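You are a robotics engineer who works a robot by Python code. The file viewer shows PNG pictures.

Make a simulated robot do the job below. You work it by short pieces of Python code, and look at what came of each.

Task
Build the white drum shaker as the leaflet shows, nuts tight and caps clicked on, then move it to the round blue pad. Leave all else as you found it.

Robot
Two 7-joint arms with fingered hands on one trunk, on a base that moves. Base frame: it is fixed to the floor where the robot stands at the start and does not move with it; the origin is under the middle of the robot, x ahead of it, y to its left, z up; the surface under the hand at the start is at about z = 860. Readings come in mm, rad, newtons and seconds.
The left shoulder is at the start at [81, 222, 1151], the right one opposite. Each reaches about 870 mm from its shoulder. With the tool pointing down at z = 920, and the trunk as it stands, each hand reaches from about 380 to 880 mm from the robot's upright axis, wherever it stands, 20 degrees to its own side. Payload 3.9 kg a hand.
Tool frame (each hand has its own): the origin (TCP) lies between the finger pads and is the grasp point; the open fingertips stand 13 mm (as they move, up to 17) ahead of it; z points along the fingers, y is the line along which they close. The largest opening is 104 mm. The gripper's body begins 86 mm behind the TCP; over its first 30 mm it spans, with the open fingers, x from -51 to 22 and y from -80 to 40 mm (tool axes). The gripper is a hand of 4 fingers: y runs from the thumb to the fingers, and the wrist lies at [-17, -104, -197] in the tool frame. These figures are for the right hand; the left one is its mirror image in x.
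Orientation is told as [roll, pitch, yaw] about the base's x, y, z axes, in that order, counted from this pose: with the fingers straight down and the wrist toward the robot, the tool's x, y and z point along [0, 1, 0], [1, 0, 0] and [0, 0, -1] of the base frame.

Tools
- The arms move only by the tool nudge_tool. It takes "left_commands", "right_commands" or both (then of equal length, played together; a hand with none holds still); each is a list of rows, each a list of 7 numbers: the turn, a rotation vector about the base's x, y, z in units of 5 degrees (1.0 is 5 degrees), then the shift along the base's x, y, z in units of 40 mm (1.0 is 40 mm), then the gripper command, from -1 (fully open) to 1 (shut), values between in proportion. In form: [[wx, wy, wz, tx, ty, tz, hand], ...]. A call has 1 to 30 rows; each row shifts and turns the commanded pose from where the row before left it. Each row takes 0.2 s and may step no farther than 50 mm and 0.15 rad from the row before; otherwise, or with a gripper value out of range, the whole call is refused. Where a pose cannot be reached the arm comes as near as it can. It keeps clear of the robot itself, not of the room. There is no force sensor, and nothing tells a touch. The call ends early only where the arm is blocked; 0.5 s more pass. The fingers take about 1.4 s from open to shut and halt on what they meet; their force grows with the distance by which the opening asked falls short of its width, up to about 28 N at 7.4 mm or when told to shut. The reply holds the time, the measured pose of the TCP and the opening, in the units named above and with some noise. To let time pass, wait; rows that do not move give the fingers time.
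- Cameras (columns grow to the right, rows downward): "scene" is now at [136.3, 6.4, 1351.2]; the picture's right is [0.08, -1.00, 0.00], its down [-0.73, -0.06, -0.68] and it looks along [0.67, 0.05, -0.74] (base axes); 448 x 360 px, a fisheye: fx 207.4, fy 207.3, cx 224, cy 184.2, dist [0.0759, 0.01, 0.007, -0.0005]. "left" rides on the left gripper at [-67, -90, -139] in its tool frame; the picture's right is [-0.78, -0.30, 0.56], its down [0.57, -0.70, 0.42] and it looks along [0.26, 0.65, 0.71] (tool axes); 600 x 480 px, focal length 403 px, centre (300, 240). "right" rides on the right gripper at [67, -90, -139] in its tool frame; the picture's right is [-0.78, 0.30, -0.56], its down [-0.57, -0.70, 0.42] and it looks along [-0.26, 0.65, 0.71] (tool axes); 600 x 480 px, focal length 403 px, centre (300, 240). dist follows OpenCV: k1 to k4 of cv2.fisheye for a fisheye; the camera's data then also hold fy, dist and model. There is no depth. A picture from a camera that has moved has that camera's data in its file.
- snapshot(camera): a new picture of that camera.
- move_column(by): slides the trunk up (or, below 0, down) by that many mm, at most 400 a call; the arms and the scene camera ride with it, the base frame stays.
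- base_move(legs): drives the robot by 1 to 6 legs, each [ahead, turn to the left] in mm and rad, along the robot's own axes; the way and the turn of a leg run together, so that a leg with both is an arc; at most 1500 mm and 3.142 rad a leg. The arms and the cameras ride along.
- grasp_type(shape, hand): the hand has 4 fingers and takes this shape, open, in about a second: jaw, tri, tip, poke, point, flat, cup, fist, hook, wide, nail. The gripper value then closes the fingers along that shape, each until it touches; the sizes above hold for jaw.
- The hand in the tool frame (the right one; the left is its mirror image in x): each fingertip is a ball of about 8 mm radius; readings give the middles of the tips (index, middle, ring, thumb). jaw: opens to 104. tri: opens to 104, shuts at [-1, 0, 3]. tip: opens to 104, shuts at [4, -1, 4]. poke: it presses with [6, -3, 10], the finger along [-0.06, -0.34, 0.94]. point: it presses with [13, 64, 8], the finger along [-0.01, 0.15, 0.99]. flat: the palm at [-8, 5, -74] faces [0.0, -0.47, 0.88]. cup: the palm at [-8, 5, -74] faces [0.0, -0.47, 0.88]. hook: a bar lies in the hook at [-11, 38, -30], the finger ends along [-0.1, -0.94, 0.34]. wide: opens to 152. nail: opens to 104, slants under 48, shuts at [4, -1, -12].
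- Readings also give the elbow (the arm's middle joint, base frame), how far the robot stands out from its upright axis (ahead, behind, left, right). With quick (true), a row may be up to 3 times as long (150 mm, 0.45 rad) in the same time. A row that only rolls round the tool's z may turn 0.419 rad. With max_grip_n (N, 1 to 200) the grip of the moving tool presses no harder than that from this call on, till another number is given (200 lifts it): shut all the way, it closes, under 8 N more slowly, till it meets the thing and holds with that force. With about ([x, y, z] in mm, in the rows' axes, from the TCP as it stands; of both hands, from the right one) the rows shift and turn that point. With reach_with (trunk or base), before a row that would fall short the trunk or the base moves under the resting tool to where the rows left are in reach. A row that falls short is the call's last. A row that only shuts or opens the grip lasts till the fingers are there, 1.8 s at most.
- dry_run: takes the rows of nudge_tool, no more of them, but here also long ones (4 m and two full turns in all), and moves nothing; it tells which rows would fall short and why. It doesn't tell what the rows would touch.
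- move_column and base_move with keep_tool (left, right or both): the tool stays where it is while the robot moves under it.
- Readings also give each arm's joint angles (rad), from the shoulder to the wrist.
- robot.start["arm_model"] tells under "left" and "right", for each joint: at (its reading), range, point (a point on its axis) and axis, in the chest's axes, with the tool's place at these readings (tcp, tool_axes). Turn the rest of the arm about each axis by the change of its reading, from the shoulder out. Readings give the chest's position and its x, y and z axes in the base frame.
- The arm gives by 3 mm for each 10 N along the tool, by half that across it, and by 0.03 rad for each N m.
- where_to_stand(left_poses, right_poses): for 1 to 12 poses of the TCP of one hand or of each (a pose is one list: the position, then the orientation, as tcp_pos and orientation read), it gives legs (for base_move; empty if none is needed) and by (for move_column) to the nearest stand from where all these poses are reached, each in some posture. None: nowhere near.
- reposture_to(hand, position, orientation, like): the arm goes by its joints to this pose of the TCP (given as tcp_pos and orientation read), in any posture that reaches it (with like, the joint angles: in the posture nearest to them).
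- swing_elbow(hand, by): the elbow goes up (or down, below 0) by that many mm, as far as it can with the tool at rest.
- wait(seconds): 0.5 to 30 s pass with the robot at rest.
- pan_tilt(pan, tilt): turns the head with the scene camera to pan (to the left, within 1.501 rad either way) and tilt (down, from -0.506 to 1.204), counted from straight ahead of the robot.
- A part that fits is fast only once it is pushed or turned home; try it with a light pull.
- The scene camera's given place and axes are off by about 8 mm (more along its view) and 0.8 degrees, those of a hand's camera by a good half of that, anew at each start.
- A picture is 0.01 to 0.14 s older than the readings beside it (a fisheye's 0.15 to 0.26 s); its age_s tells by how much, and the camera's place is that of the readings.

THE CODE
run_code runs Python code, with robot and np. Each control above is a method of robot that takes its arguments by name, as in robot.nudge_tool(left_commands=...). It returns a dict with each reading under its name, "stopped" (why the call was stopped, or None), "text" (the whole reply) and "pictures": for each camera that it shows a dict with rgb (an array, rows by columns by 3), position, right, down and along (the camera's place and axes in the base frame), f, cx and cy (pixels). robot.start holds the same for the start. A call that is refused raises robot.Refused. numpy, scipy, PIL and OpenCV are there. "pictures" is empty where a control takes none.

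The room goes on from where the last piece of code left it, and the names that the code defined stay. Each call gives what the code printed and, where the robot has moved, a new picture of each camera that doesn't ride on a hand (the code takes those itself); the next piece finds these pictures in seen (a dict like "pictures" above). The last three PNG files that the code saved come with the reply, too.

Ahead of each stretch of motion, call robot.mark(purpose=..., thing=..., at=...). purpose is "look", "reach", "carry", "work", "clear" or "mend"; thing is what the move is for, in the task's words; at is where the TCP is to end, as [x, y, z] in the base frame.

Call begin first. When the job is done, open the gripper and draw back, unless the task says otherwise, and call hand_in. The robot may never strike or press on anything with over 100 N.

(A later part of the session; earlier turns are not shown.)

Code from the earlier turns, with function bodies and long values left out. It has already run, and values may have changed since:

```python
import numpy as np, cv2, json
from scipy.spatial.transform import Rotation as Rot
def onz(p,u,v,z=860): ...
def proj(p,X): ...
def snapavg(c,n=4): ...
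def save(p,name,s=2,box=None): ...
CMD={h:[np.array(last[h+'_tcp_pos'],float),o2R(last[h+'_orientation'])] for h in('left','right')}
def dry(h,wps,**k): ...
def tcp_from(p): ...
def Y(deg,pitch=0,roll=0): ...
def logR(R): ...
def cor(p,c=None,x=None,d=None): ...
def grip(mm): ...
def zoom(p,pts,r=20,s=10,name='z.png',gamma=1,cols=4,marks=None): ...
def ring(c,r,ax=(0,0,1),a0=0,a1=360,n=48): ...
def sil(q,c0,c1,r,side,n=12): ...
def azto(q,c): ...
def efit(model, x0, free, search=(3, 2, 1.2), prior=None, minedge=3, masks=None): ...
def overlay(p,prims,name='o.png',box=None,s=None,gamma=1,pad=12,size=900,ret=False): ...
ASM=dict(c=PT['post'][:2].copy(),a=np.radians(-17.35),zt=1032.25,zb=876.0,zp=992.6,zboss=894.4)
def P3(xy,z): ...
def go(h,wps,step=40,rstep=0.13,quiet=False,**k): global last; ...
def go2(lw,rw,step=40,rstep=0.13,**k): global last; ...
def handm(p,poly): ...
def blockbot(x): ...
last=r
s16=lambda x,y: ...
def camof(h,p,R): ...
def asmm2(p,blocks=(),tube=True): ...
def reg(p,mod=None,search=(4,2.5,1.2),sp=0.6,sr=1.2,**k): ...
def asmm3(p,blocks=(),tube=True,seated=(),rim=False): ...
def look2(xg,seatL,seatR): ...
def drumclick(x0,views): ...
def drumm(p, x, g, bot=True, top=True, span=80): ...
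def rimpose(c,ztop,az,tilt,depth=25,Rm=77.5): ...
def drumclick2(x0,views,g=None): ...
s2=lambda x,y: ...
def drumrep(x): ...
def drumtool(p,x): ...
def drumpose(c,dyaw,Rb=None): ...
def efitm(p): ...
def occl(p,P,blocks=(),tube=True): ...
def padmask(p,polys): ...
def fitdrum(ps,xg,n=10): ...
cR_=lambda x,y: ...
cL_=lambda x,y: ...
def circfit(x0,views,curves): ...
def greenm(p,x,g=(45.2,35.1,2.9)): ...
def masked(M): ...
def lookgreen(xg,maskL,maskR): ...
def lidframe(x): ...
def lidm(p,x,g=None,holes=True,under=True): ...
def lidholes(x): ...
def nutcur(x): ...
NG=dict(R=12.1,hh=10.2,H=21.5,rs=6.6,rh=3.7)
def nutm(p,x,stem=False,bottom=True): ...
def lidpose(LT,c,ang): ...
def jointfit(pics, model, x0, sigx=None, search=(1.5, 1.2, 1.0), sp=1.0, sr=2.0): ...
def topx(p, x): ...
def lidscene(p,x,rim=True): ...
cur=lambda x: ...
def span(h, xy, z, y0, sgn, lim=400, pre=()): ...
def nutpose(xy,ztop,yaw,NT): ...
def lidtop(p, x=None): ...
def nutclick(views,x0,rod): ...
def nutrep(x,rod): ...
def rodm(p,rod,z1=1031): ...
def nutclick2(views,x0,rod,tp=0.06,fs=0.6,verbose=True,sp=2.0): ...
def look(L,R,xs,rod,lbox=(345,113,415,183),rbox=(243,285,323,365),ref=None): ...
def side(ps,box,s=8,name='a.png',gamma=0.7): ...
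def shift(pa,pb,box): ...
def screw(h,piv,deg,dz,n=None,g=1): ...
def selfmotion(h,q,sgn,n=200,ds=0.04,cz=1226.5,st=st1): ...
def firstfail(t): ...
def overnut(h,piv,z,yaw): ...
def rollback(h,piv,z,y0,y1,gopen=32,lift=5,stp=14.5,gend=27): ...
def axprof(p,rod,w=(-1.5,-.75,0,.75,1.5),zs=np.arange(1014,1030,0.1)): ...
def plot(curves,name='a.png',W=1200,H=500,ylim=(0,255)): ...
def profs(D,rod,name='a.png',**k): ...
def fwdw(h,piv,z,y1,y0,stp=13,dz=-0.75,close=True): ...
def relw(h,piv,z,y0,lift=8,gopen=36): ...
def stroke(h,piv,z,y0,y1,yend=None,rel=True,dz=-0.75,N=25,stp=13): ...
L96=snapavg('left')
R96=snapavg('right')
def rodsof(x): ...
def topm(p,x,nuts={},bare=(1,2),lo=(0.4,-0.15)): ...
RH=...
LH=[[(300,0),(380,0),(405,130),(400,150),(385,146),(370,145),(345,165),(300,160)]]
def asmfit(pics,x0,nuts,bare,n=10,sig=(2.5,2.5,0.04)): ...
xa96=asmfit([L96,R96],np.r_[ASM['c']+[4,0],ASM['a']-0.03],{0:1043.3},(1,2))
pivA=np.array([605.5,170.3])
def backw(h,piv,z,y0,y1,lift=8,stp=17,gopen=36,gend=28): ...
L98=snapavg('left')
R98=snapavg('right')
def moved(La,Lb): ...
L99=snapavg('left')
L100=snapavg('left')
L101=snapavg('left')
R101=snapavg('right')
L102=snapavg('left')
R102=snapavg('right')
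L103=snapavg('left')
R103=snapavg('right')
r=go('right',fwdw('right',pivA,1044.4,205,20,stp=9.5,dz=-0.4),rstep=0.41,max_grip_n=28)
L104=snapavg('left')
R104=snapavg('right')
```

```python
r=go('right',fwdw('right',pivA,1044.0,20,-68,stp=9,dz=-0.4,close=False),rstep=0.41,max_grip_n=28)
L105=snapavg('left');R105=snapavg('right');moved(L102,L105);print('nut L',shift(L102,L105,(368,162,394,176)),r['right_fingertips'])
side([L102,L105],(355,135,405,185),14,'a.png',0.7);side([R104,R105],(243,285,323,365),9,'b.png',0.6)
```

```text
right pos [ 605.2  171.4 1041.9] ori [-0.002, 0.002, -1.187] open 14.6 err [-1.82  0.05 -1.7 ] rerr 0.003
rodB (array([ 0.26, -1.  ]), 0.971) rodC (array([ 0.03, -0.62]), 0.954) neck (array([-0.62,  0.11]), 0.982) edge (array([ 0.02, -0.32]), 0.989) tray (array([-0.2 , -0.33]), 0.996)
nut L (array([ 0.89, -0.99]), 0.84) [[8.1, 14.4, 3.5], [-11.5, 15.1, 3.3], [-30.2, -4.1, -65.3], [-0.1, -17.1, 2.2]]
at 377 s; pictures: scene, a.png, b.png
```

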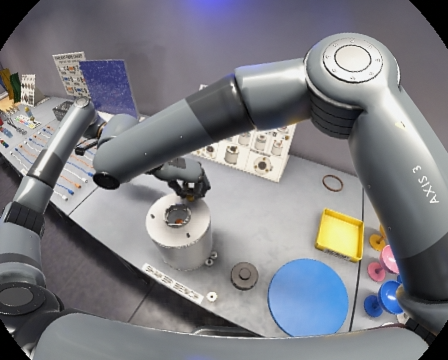

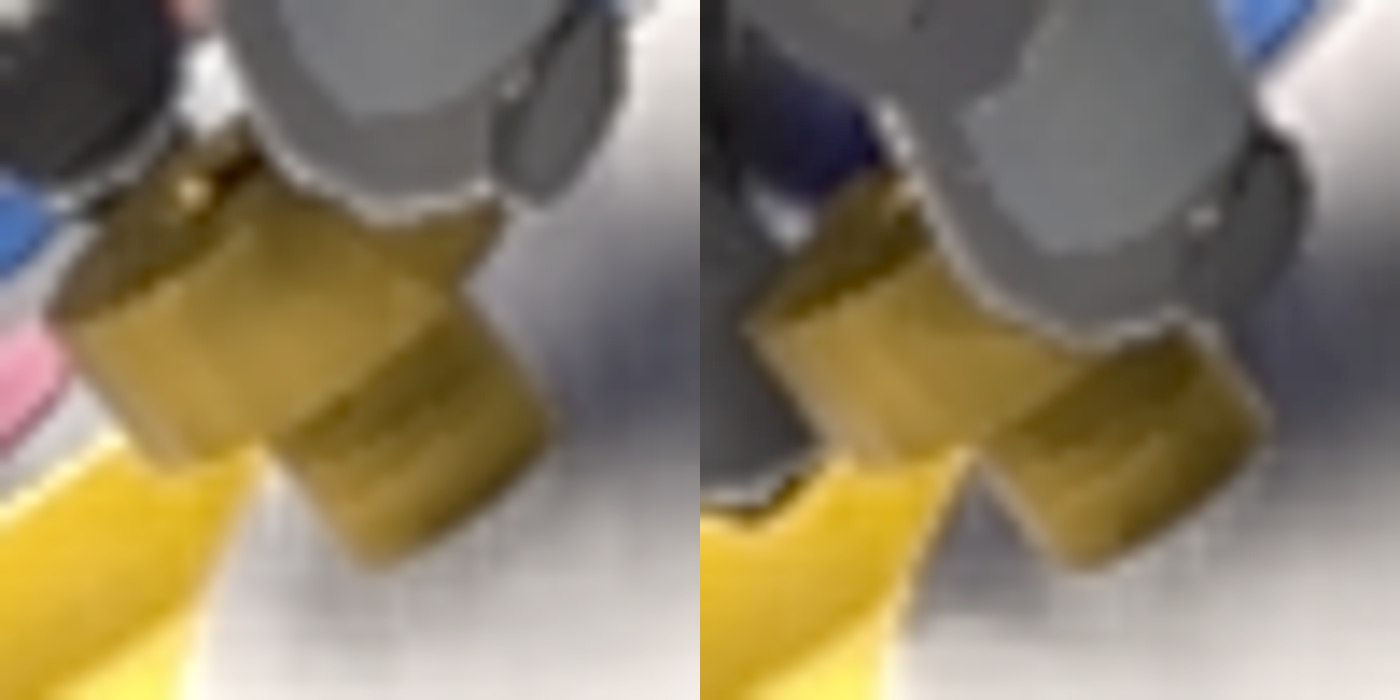

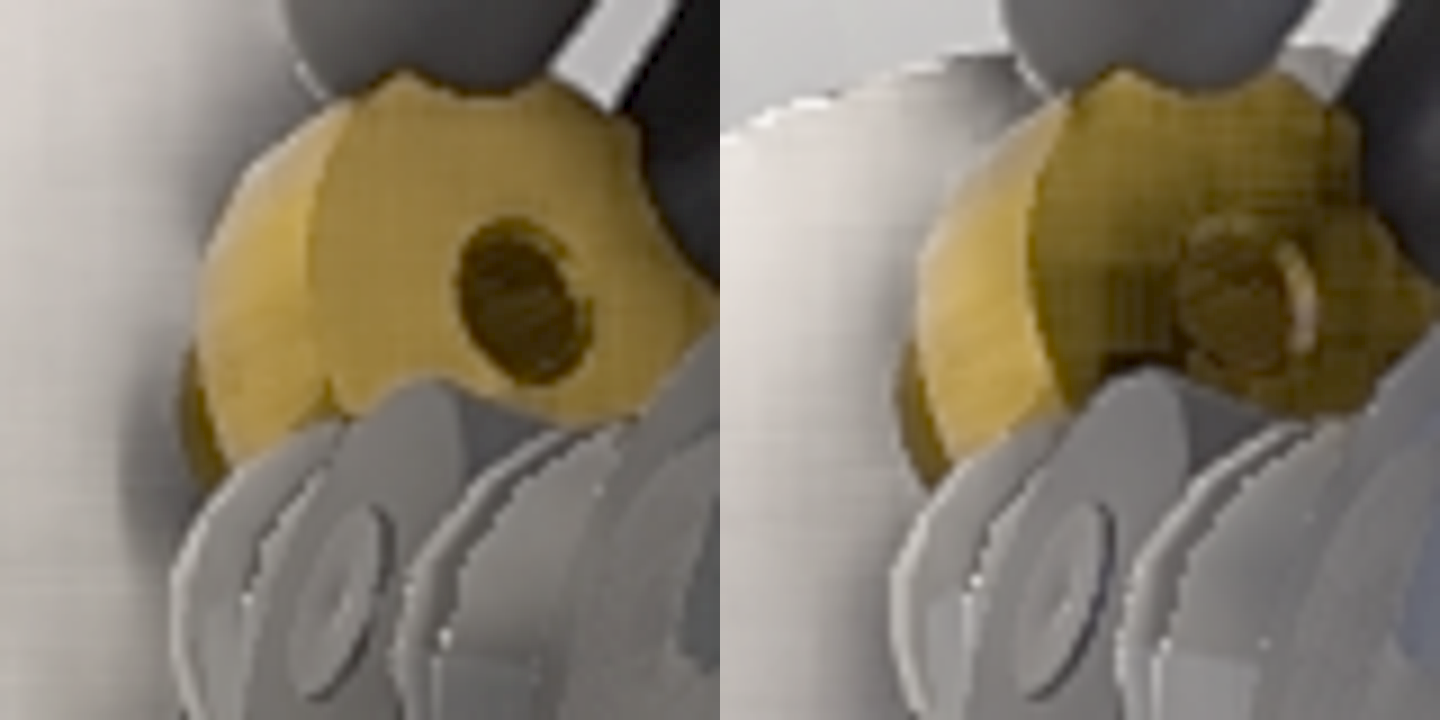

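```python
r=go('right',relw('right',pivA,1043.6,-68,lift=8.8),rstep=0.41,max_grip_n=28)
L106=snapavg('left',8);R106=snapavg('right',8);moved(L102,L106);print('nut L',shift(L102,L106,(364,152,392,174)),'nut R',shift(R102,R106,(262,296,318,345)))
side([L99,L102,L106],(355,135,405,185),10,'a.png',0.7);side([R102,R106],(243,285,323,365),9,'b.png',0.6)
L106['dp']=L96['dp'].copy();R106['dp']=np.zeros(6);handm(R106,RH);handm(L106,LH)
xx=jointfit([L106,R106],lambda p,x:topm(p,x[:3],{0:x[3]},(1,2)),np.r_[xa96,1041.6],search=(2.5,1.5,1.0));print(xx,np.degrees(xx[2]),rodsof(xx))
```

```text
right pos [ 607.1  172.  1051.9] ori [-0.003, 0.002, -1.187] open 36.6 err [ 0.08  0.65 -0.5 ] rerr 0.004
rodB (array([ 0.27, -1.03]), 0.97) rodC (array([ 0.21, -0.5 ]), 0.942) neck (array([-0.64,  0.12]), 0.983) edge (array([-0.02, -0.37]), 0.992) tray (array([-0.17, -0.23]), 0.997)
nut L (array([0.26, 0.03]), 0.976) nut R (array([-2.97,  2.13]), 0.991)
  joint n 497 inl 390 [[0.3, 0.1, 0.5, -0.6, 1.4, -1.7], [-1.2, 0.9, 1.0, -1.4, -0.5, -0.9]]
[ 547.39  192.12   -0.32 1041.98] -18.562433833720043 [array([606.16, 172.38]), array([535.09, 252.89]), array([500.91, 151.09])]
at 379 s; pictures: scene, a.png, b.png
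```

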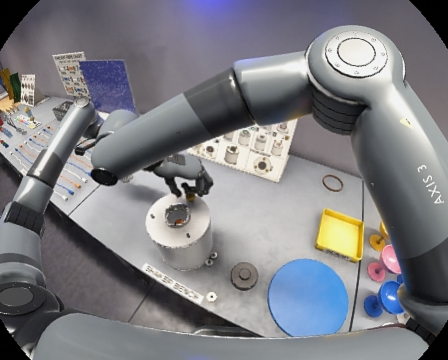

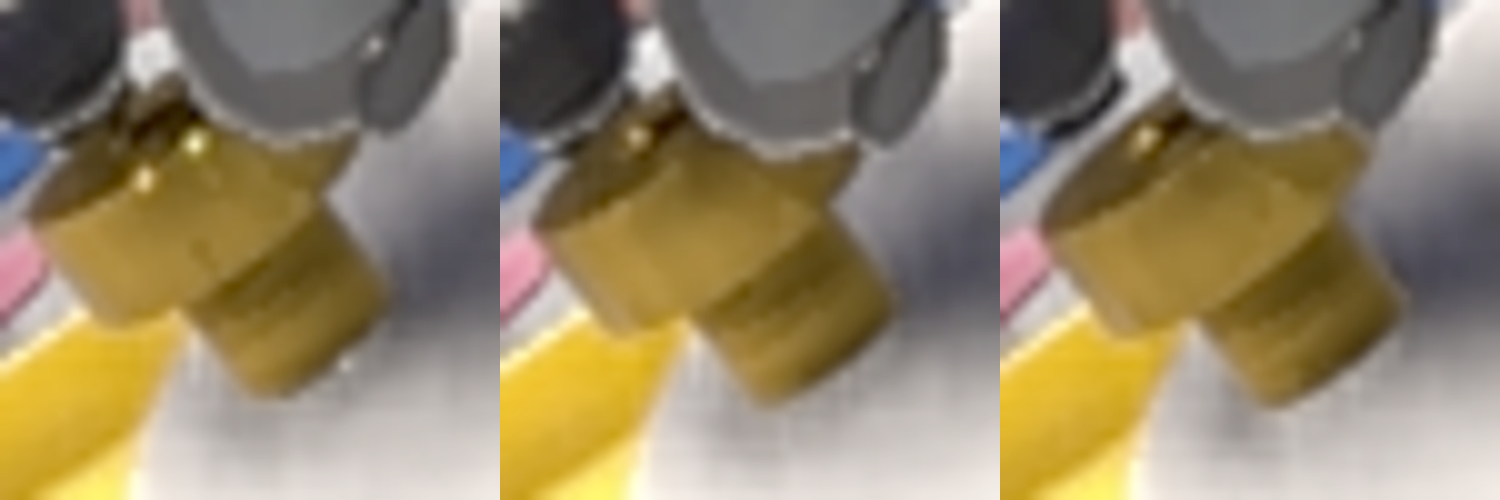

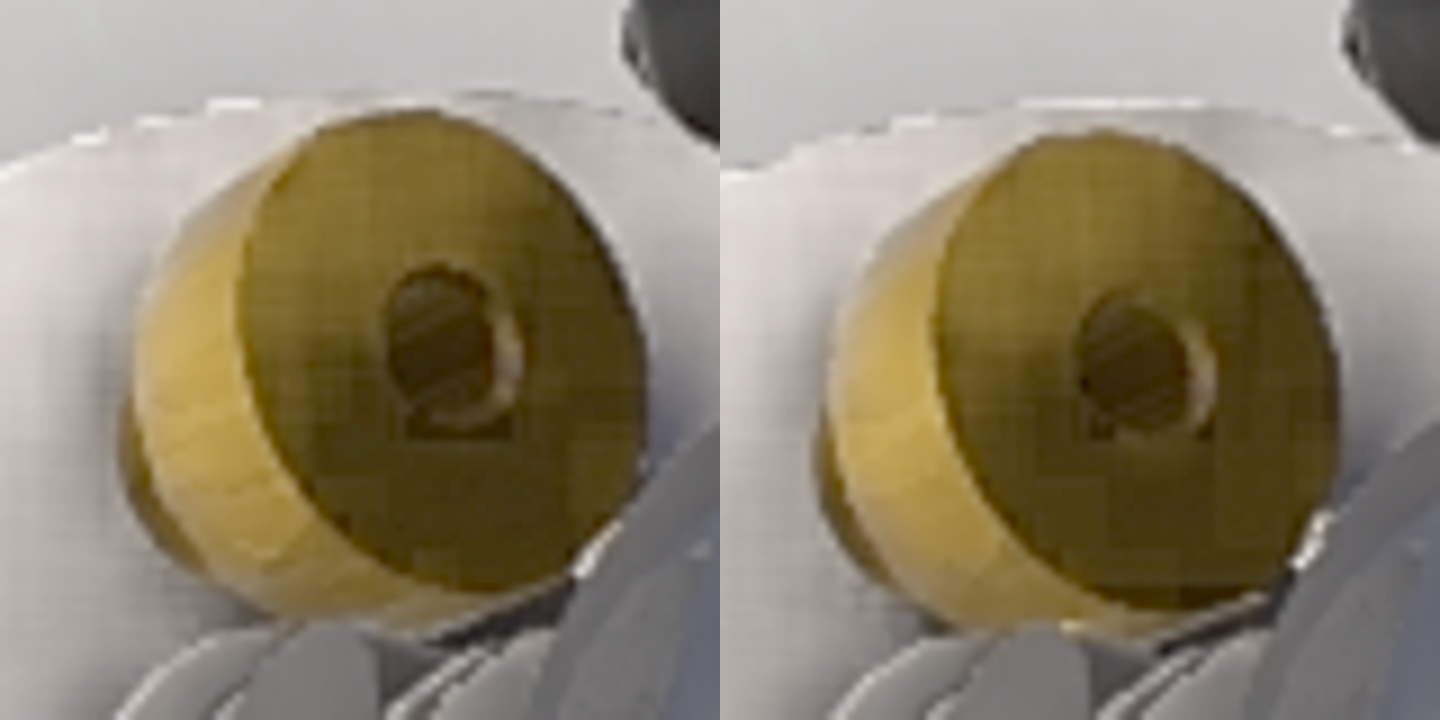

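```python
pivA=np.array([605.7,170.9])
r=go('right',backw('right',pivA,1042.6,-68,45,stp=17,lift=9.8),rstep=0.41,max_grip_n=200)
r=go('right',fwdw('right',pivA,1042.6,45,-68,stp=8,dz=-0.3),rstep=0.41,max_grip_n=200)
print(r['right_fingertips'])
L107=snapavg('left');R107=snapavg('right')
r=go('right',relw('right',pivA,1042.3,-68,lift=10.1),rstep=0.41,max_grip_n=200)
L108=snapavg('left',8);R108=snapavg('right',8);moved(L106,L108);print('nut L',shift(L106,L108,(364,152,392,174)),'nut R',shift(R106,R108,(258,298,314,347)))
side([L106,L107,L108],(355,135,405,185),10,'a.png',0.7);side([R106,R108],(243,285,323,365),9,'b.png',0.6)
```

```text
right pos [ 603.7  171.6 1042.4] ori [-0.003, 0.0, 0.786] open 28.9 err [-0.44 -0.29 -0.2 ] rerr 0.003
right pos [ 609.   171.  1040.7] ori [-0.005, -0.009, -1.185] open 17.8 err [ 1.78 -0.95 -1.6 ] rerr 0.010
[[7.7, 11.5, 1.9], [-10.6, 17.8, 3.8], [-30.2, -4.6, -65.3], [-1.4, -14.4, 0.8]]
right pos [ 606.6  171.6 1050.8] ori [-0.006, -0.005, -1.183] open 36.9 err [-0.62 -0.35 -1.6 ] rerr 0.009
rodB (array([-3.28,  3.13]), 0.955) rodC (array([ 1.3 , -0.29]), 0.888) neck (array([-0.56,  1.21]), 0.983) edge (array([0.07, 0.29]), 0.992) tray (array([0.33, 0.39]), 0.995)
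nut L (array([-0.03, -0.15]), 0.983) nut R (array([ 4.23, -3.74]), 0.963)
at 387 s; pictures: scene, a.png, b.png
```

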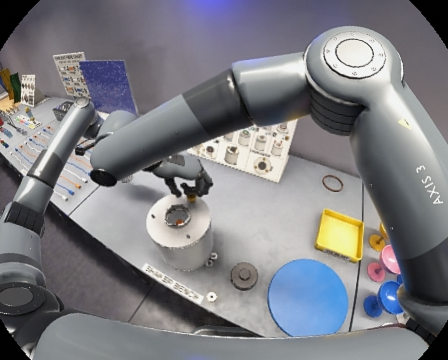

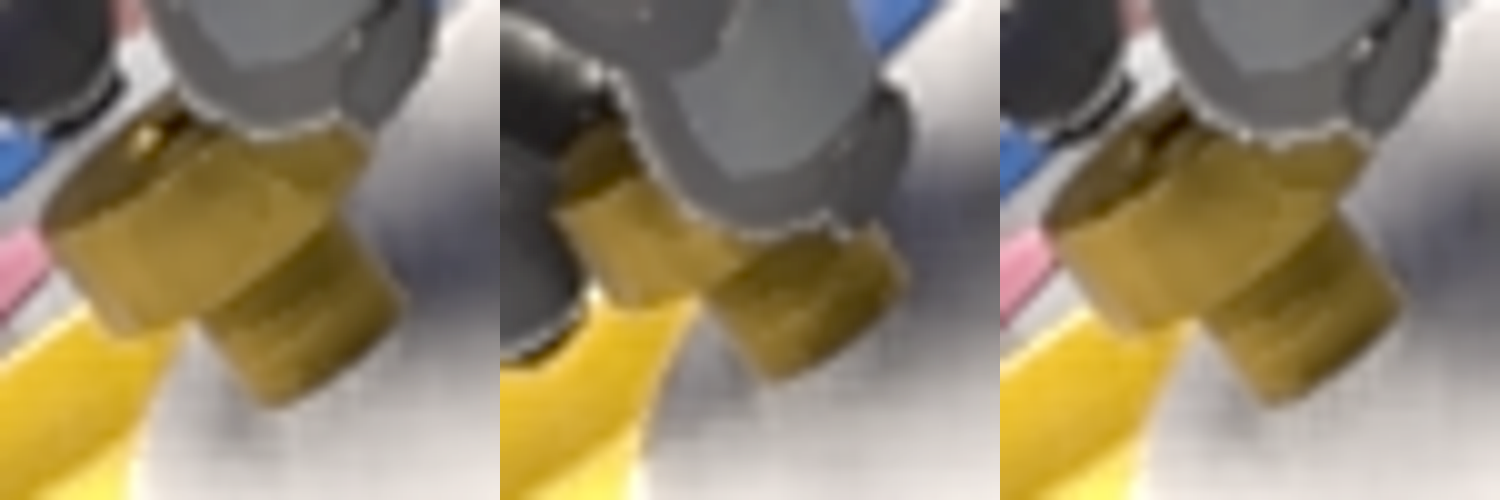

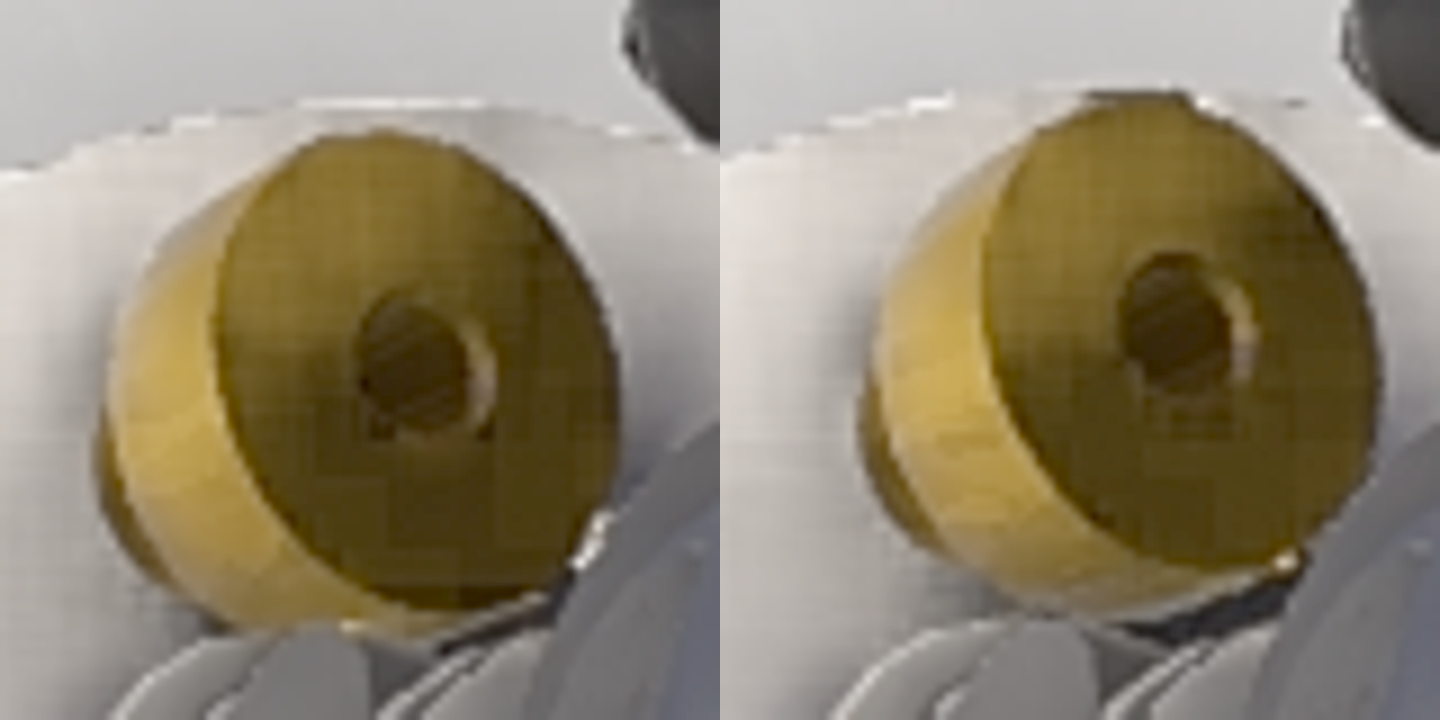

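```python
r=go('right',backw('right',pivA,1042.4,-68,0,stp=17,lift=10.0,gend=27),rstep=0.41,max_grip_n=200)
r=go('right',fwdw('right',pivA,1042.4,0,-68,stp=7,dz=-0.6),rstep=0.41,max_grip_n=200)
print(r['right_fingertips'])
L109=snapavg('left');R109=snapavg('right')
r=go('right',relw('right',pivA,1041.8,-68,lift=10.6),rstep=0.41,max_grip_n=200)
L110=snapavg('left',8);R110=snapavg('right',8);moved(L108,L110);print('nut L',shift(L108,L110,(364,152,392,174)),'nut R',shift(R108,R110,(258,298,314,347)))
side([L108,L109,L110],(355,135,405,185),10,'a.png',0.7);side([R108,R110],(243,285,323,365),9,'b.png',0.6);side([R107,R109],(243,285,323,365),9,'c.png',0.6)
```

```text
right pos [ 603.4  174.  1041.4] ori [-0.01, -0.002, 0.004] open 28.4 err [-1.9  1.3 -1. ] rerr 0.011
right pos [ 608.3  172.1 1039. ] ori [-0.006, -0.003, -1.183] open 0.0 err [ 1.08  0.15 -2.8 ] rerr 0.008
[[6.0, -8.6, -2.2], [-11.0, -2.9, -1.7], [-29.9, -3.8, -65.0], [-0.1, 14.7, -7.9]]
right pos [ 606.5  171.3 1051.5] ori [-0.006, -0.001, -1.183] open 35.6 err [-0.72 -0.65 -0.9 ] rerr 0.007
Traceback (most recent call last):
  File "code242", line 6, in <module>
    L110=snapavg('left',8);R110=snapavg('right',8);moved(L108,L110);print('nut L',shift(L108,L110,(364,152,392,174)),'nut R',shift(R108,R110,(258,298,314,347)))
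                                                   ~~~~~^^^^^^^^^^^
  File "code234", line 5, in moved
    def moved(La,Lb):print('rodB',shift(La,Lb,(508,86,540,122)),'rodC',shift(La,Lb,(476,58,496,78)),'neck',shift(La,Lb,(425,95,510,148)),'edge',shift(La,Lb,(364,180,410,214)),'tray',shift(La,Lb,(312,205,345,240)))
                                  ~~~~~^^^^^^^^^^^^^^^^^^^^^^^^
  File "code214", line 13, in shift
    return np.array([i-m+sub(*S[j,i-1:i+2]),j-m+sub(*S[j-1:j+2,i])]).round(2),round(float(S.max()),3)
                                                ~~~^^^^^^^^^^^^^^^
TypeError: shift.<locals>.<lambda>() missing 3 required positional arguments: 'l', 'c', and 'r_'
at 395 s; pictures: scene
```

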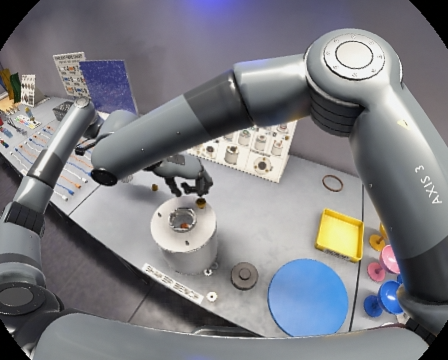

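```python
print(last['text'])
save(L110,'a.png',1.5);save(R110,'b.png',1.5);S110=snapavg('scene');save(S110,'c.png',5,box=(90,120,270,310))
```

```text
time_s: 394.8
left_tcp_pos: [686.1, 327.7, 1044.7]
left_orientation: [0.002, -0.524, -1.665]
left_opening: 0.0
left_shape: tri
left_fingertips: [[-6.8, 7.2, 4.4], [11.5, -4.2, -0.3], [30.1, -4.2, -63.5], [-1.3, 3.3, -0.6]]
left_joint angles: [0.7, 1.023, -0.302, 1.302, 2.292, -1.73, -1.342]
left_elbow: [371.8, 475.9, 1140.3]
right_tcp_pos: [606.5, 171.3, 1051.5]
right_orientation: [-0.006, -0.001, -1.183]
right_opening: 35.6
right_shape: tri
right_fingertips: [[8.9, 25.4, 3.8], [-11.5, 26.2, 4.0], [-30.2, -6.2, -54.2], [0.2, -26.3, 2.9]]
right_joint angles: [2.117, 0.168, -1.686, 1.541, 1.962, -1.749, 2.902]
right_elbow: [507.0, -66.1, 1371.9]
right joints allow a turn about the tool's z of: [0.175, -2.443]
trunk travel left (down, up): [-679.0, 261.0]
robot x, y, heading: [169.2, 14.1, 0.099]
stands out: [648.0, 235.0, 519.0, 293.0]
chest position: [168.2, 11.3, 1226.1]
chest axes: [[0.9952, 0.0979, -0.0002], [-0.0979, 0.9952, -0.0002], [0.0002, 0.0002, 1.0]]
head pan, tilt: [0.077, 0.829]
at 395 s; pictures: a.png, b.png, c.png
```

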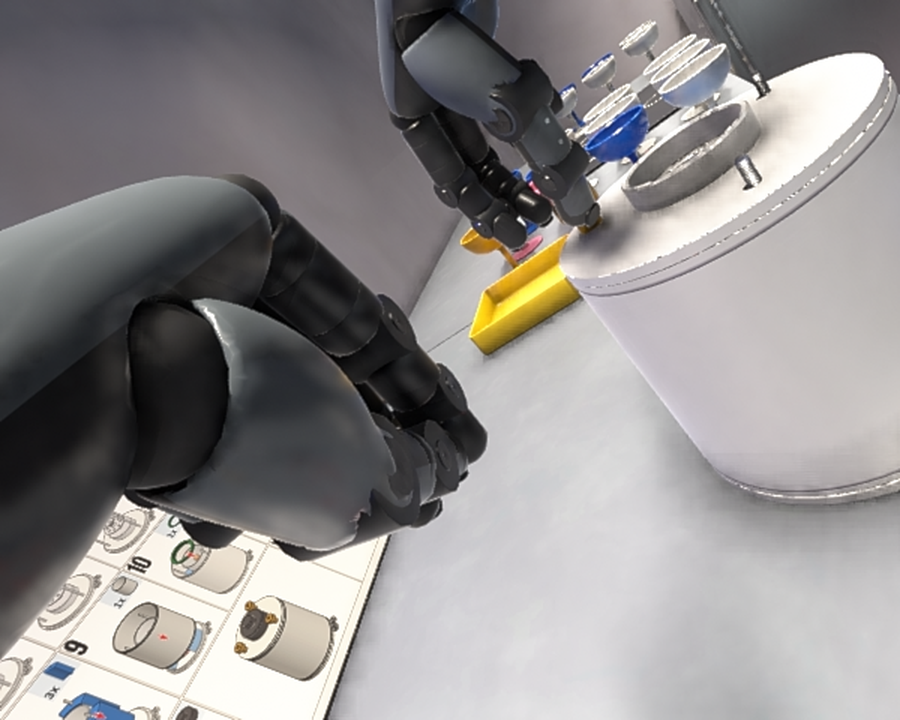

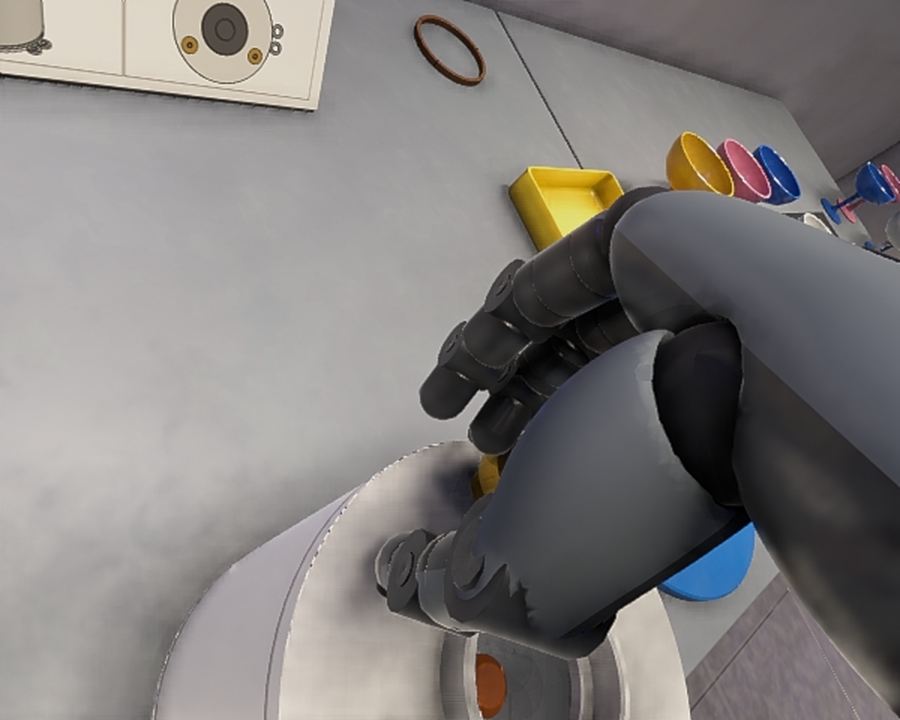

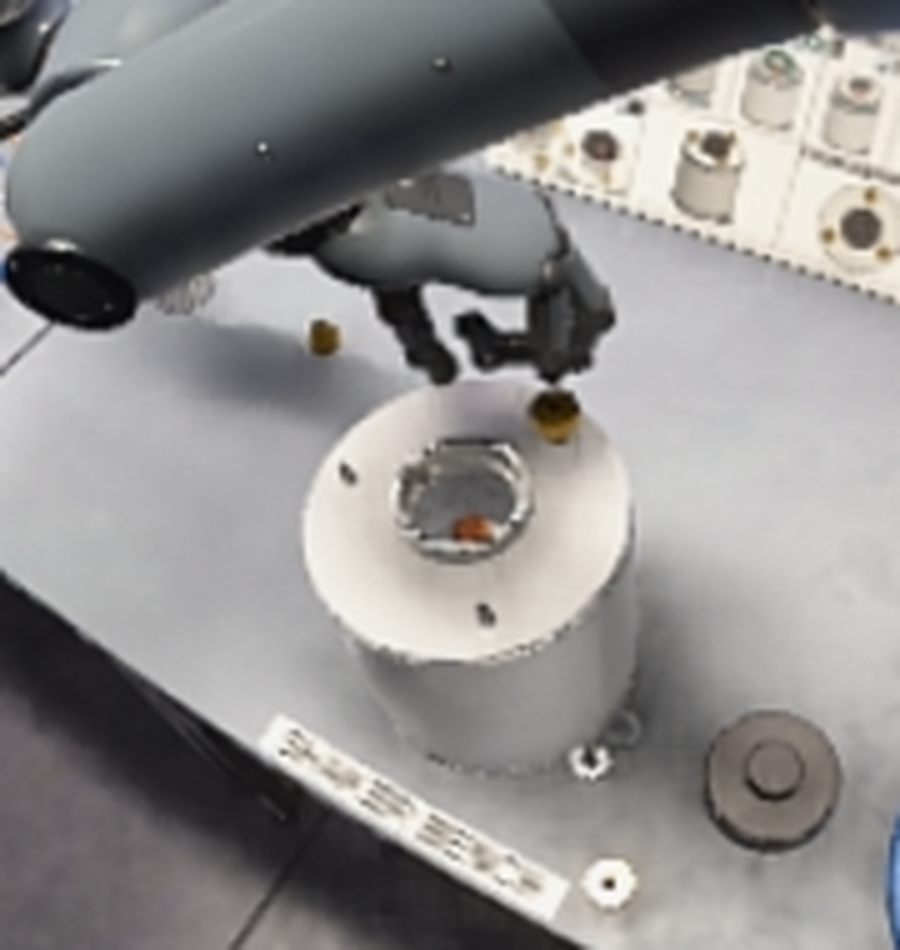

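```python
side([L100,L103,L104,L106,L107,L108,L109],(270,265,345,360),3,'a.png',0.7)
zoom(S110,[(154.5,187.5)],r=14,s=24,name='b.png')
print(onz(cor(S110),154.5,187.5,872))
print(proj(cor(L110),[onz(cor(S110),154.5,187.5,872)]),proj(cor(R110),[onz(cor(S110),154.5,187.5,872)]))
```

```text
b.png [(140, 174)] tile 672
[752.4  374.25 872.  ]
[[429.1  691.95]] [[-474.66  445.12]]
at 395 s; pictures: a.png, b.png
```

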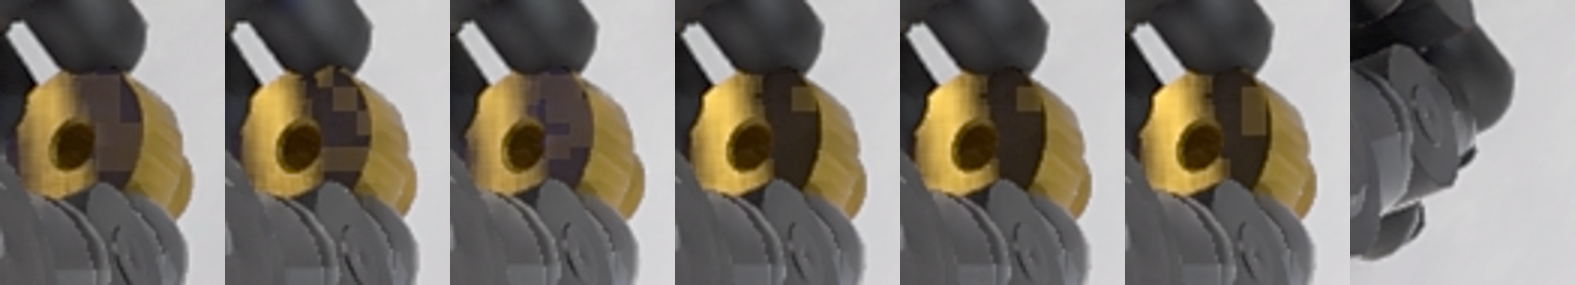

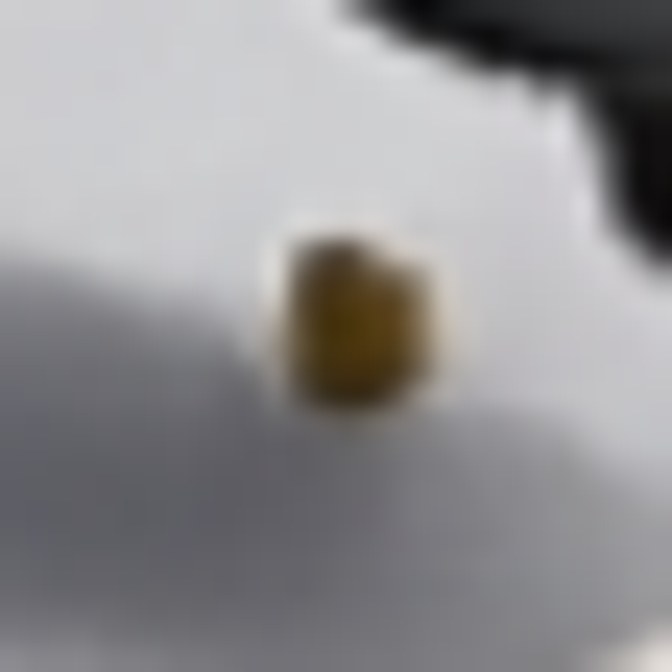

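```python
L110['dp']=L106['dp'].copy();R110['dp']=np.zeros(6);handm(R110,RH);handm(L110,[[(250,0),(345,0),(402,120),(402,152),(385,152),(345,168),(280,160)]])
b=onz(cor(L110),502,123,1020);c=onz(cor(L110),510,62,1020);print(b,c,np.linalg.norm(b-c))
sc=[onz(cor(S110),90+u/5,120+v/5,z) for u,v,z in((347,472,1027),(485,613,1027),(555,408,1041.5))];print(sc)
cc=np.mean(sc,0)[:2];aa=np.arctan2(*(sc[2][:2]-cc)[::-1]);print(cc,np.degrees(aa))
xa110=asmfit([L110,R110],np.r_[cc,aa],{},(1,2),n=14,sig=(3,3,0.05))
overlay(L110,topm(L110,xa110,{0:1041.5}),'a.png',box=(340,20,600,240),s=4);overlay(R110,topm(R110,xa110,{0:1041.5}),'b.png',box=(60,270,480,480),s=3)
```

```text
[ 544.25  235.18 1020.  ] [ 482.    145.06 1020.  ] 109.52937778032327
[array([ 544.18,  234.23, 1027.  ]), array([ 483.32,  145.65, 1027.  ]), array([ 590.6 ,  137.57, 1041.5 ])]
[539.37 172.48] -34.269024951577514
[(6843, [538.26, 173.23, -0.6]), (6828, [538.24, 173.19, -0.6]), (6816, [538.21, 173.14, -0.6])]
  joint n 325 inl 286 [[0.6, -0.4, 0.4, -1.3, 1.4, 1.3], [-1.6, 0.4, 0.8, 0.2, -1.0, 0.6]]
[538.96 174.96] -34.21263654329204 [array([590.23, 140.1 ]), array([543.51, 236.79]), array([483.13, 147.99])]
a.png (340, 20, 600, 240) 4
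b.png (60, 270, 480, 480) 3
at 395 s; pictures: a.png, b.png
```

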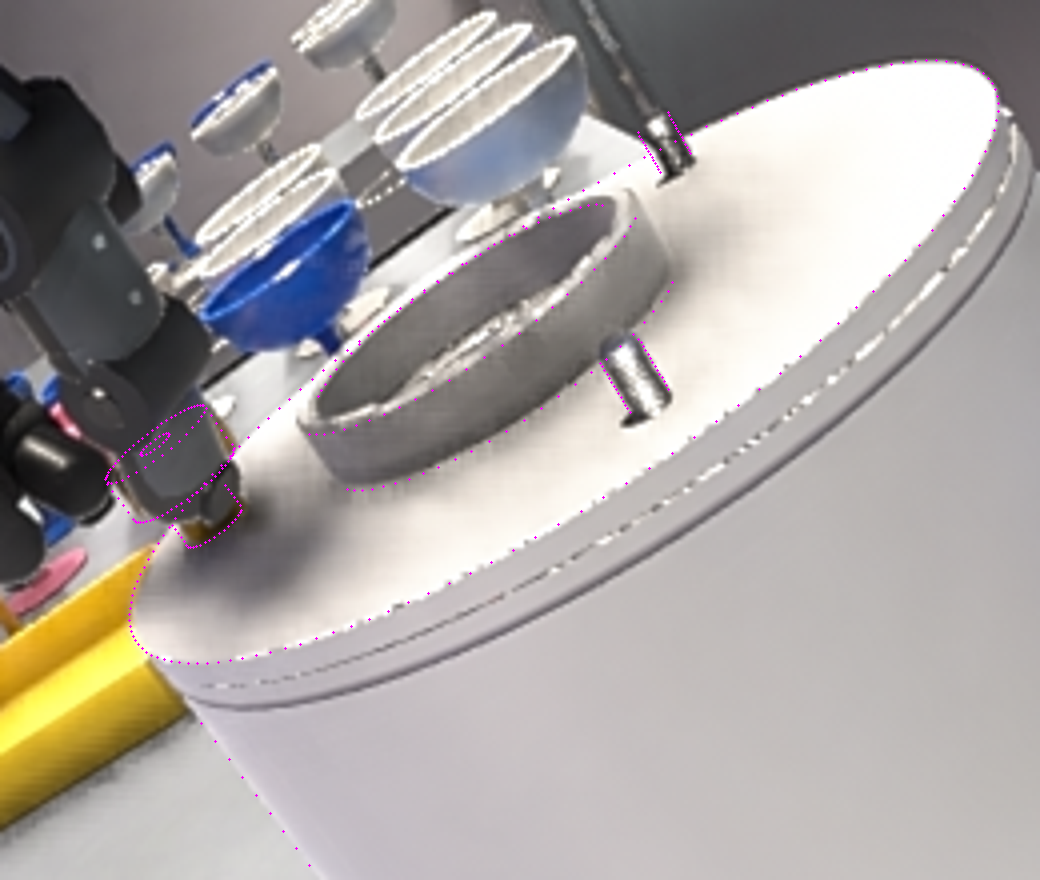

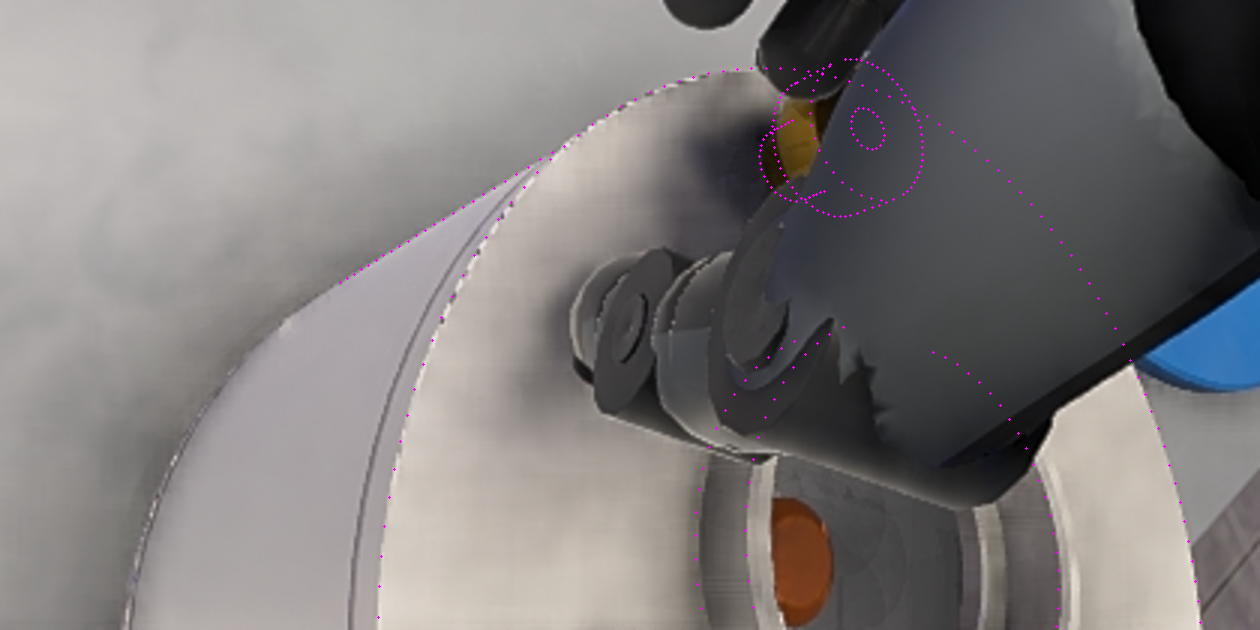

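```python
ASM['c']=xa110[:2].copy();ASM['a']=xa110[2];A_,B_,C_=rodsof(xa110)
N2=np.array([407.5,83.7]);N3=np.array([752.,374.])
pr=CMD['right'][0]
for yaw in (120,135,150,165):
    ys=np.linspace(-68,yaw,5)
    rw=[(pr+[0,0,35],Y(-68),grip(40)),(P3([570,140],1100),Y(ys[1])),(P3([510,110],1100),Y(ys[2])),(P3([440,85],1085),Y(ys[3])),(P3(N2,1030),Y(yaw),grip(45)),(P3(N2,950),Y(yaw)),(P3(N2,884),Y(yaw)),(P3(N2,1075),Y(yaw)),(P3(C_,1065),Y(200))]
    print(yaw,firstfail(dry('right',rw)))
print(firstfail(dry('left',[(P3(N3,965),Y(-40),grip(50)),(P3(N3,880),Y(-40))])))
print(proj(camof('left',P3(N3,965),Y(-40)),[P3(N3,872)]))
```

```text
120 (8, '(row 8: joint 4, 6 at its end (1 is at the shoulder); short by 27.0 mm')
135 (8, '(row 8: joint 4, 6 at its end (1 is at the shoulder); short by 26.0 mm')
150 (8, '(row 8: joint 4, 6 at its end (1 is at the shoulder); short by 24.0 mm')
165 (8, '(row 8: joint 4, 6 at its end (1 is at the shoulder); short by 18.0 mm')
None
[[382.46 359.3 ]]
at 395 s; pictures: scene
```

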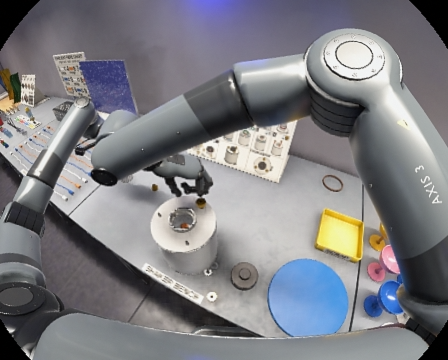

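```python
def handpts(h,op=45):
    g=np.mgrid[-51:26:19,-80:41:20,-129:-85:21].reshape(3,-1).T.astype(float);P=[np.c_[g,np.zeros(len(g))]]
    e=op/2+8
    for x in(10,-11):P.append([[x,e,3,9],[x,e+10,-25,11],[x,e+14,-55,12]])
    P.append([[-31,-5,-58,10],[-33,25,-55,12],[0,-e,2,9],[0,-e-10,-30,12],[-3,-e-18,-60,18],[-17,-104,-197,50],[-15,-70,-150,42],[67,-90,-139,28]])
    P=np.vstack(P);P[:,0]*=1 if h=='right' else -1;return P
def clear(h,wps,op=45,n=8,ztop=1042,start=None):
    P=handpts(h,op);p,R=start or CMD[h];out=[]
    for w in wps:
        q=np.array(w[0],float);Q=w[1] if len(w)>1 and w[1] is not None else R;rv=logR(Q@R.T);m=1e9
        for s in np.linspace(0,1,n+1)[1:]:
            X=p+(q-p)*s+P[:,:3]@(Rot.from_rotvec(rv*s).as_matrix()@R).T
            dr=np.linalg.norm(X[:,:2]-ASM['c'],axis=1)-80;dz=X[:,2]-ztop
            d=np.where((dr>0)&(dz>0),np.hypot(dr,dz),np.maximum(dr,dz))-P[:,3];m=min(m,d.min(),(X[:,2]-862.5-P[:,3]).min()+50)
        out.append(round(m));p,R=q,Q
    return out
for yaw in (125,135,145):
    rw=[(pr+[0,0,30],Y(-68),grip(40)),(P3([600,140],1095),Y(0)),(P3([580,90],1095),Y(70)),(P3([540,50],1085),Y(yaw),grip(45)),(P3([460,40],1020),Y(yaw)),(P3(N2,960),Y(yaw))]
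    back=[(P3(N2,884),Y(yaw)),(P3(N2,950),Y(yaw)),(P3([430,70],1020),Y(yaw+5)),(P3([455,95],1075),Y(170)),(P3(C_,1065),Y(200))]
    print(yaw,firstfail(dry('right',rw+back)),clear('right',rw+back))
```

```text
125 None [2, 30, 41, 33, 20, 26, 29, 29, 28, 28, 12]
135 None [2, 30, 41, 33, 23, 27, 26, 26, 26, 27, 12]
145 None [2, 30, 41, 34, 27, 20, 14, 14, 19, 27, 12]
at 395 s; pictures: scene
```

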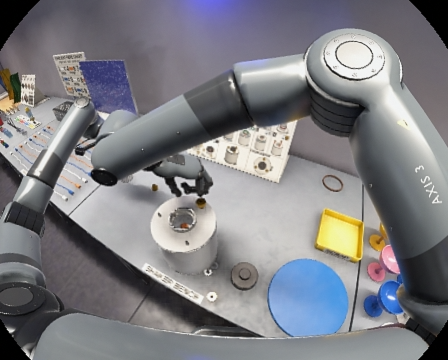

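```python
yaw=135
rw=[(pr+[0,0,30],Y(-68),grip(36),15),(P3([600,140],1095),Y(0),grip(40)),(P3([580,90],1095),Y(70)),(P3([540,50],1085),Y(yaw),grip(45)),(P3([460,40],1020),Y(yaw)),(P3(N2,950),Y(yaw))]
lw=[(P3(N3,965),Y(-40),grip(50),15)]
print(go2(lw,rw,rstep=0.145,dry=True).split('\n')[0])
robot.mark(purpose='mend',thing='dropped brass thumb nut',at=[float(N3[0]),float(N3[1]),965.])
r=go2(lw,rw,rstep=0.145,max_grip_n=11)
L111=snapavg('left');R111=snapavg('right');S111=snapavg('scene')
save(L111,'a.png',1.5);save(R111,'b.png',1.5);print(r['right_joint angles'],r['left_joint angles'])
```

```text
every row is in reach
left pos [749.5 375.6 966.6] ori [0.0, 0.0, -0.703] open 48.9 err [-2.5  1.6  1.6] rerr 0.005
right pos [406.4  82.2 949.7] ori [-0.001, -0.003, 2.357] open 44.5 err [-1.1 -1.5 -0.3] rerr 0.003
[1.71, 0.862, -1.759, 2.477, 1.827, -0.534, -0.595] [0.639, 1.237, -0.613, 1.695, 1.58, -0.997, -0.375]
at 403 s; pictures: scene, a.png, b.png
```

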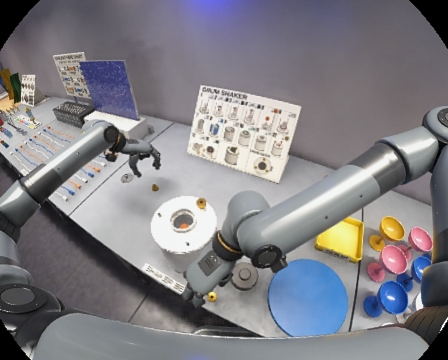

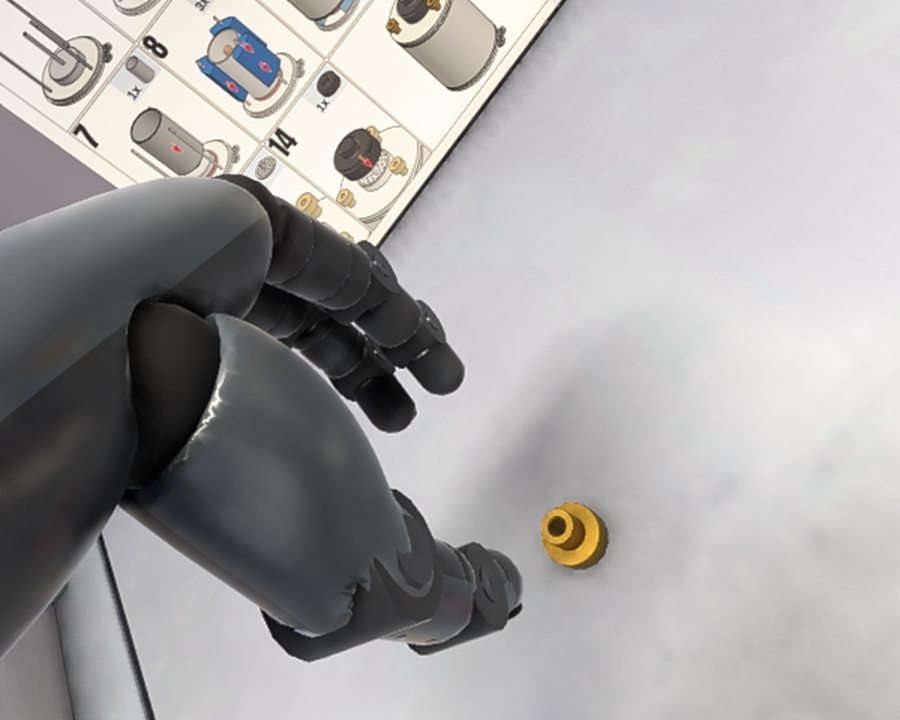

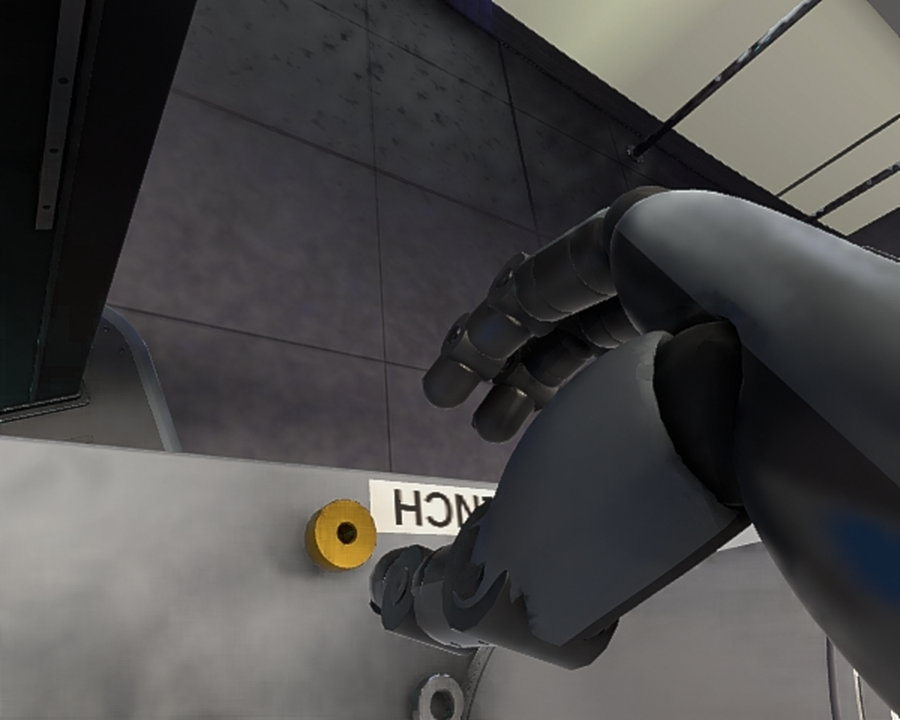

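```python
R111['dp']=np.zeros(6);L111['dp']=np.zeros(6)
x2=efit(lambda x:nutm(R111,x),np.r_[onz(cor(R111),231.5,355.5,884.1),0,0],[0,1]);print(x2)
def nutinv(p,x):
    q=cor(p);z0=x[2];b=P3(x[:2],z0);m=P3(x[:2],z0+NG['hh']);t=P3(x[:2],z0+NG['H']);az=azto(q,t)
    o=[ring(t,NG['rs'],n=30),ring(t,3.5,n=20),ring(m,NG['R'],a0=az-140,a1=az+140,n=40),ring(b,NG['R'],a0=az-80,a1=az+80,n=24)]+[sil(q,b,m,NG['R'],s,5) for s in(1,-1)]
    return [(p,P,T) for P,T in o]
x3=efit(lambda x:nutinv(L111,x),np.r_[onz(cor(L111),372,351,884.1)[:2],862.6],[0,1]);print(x3)
overlay(R111,nutm(R111,x2),'a.png',size=600);overlay(L111,nutinv(L111,x3),'b.png',size=600)
print(tcp_from(R111)[0],tcp_from(L111)[0])
```

```text
fit n 100 inl 69 med 0.35
[407.99  81.62 884.1    0.     0.  ]
  fit n 121 inl 97 med 0.28
[754.45 374.61 862.6 ]
a.png (190, 320, 262, 393) 8
b.png (349, 323, 417, 391) 8
[407.33  81.52 951.99] [751.07 376.16 967.34]
at 403 s; pictures: a.png, b.png
```

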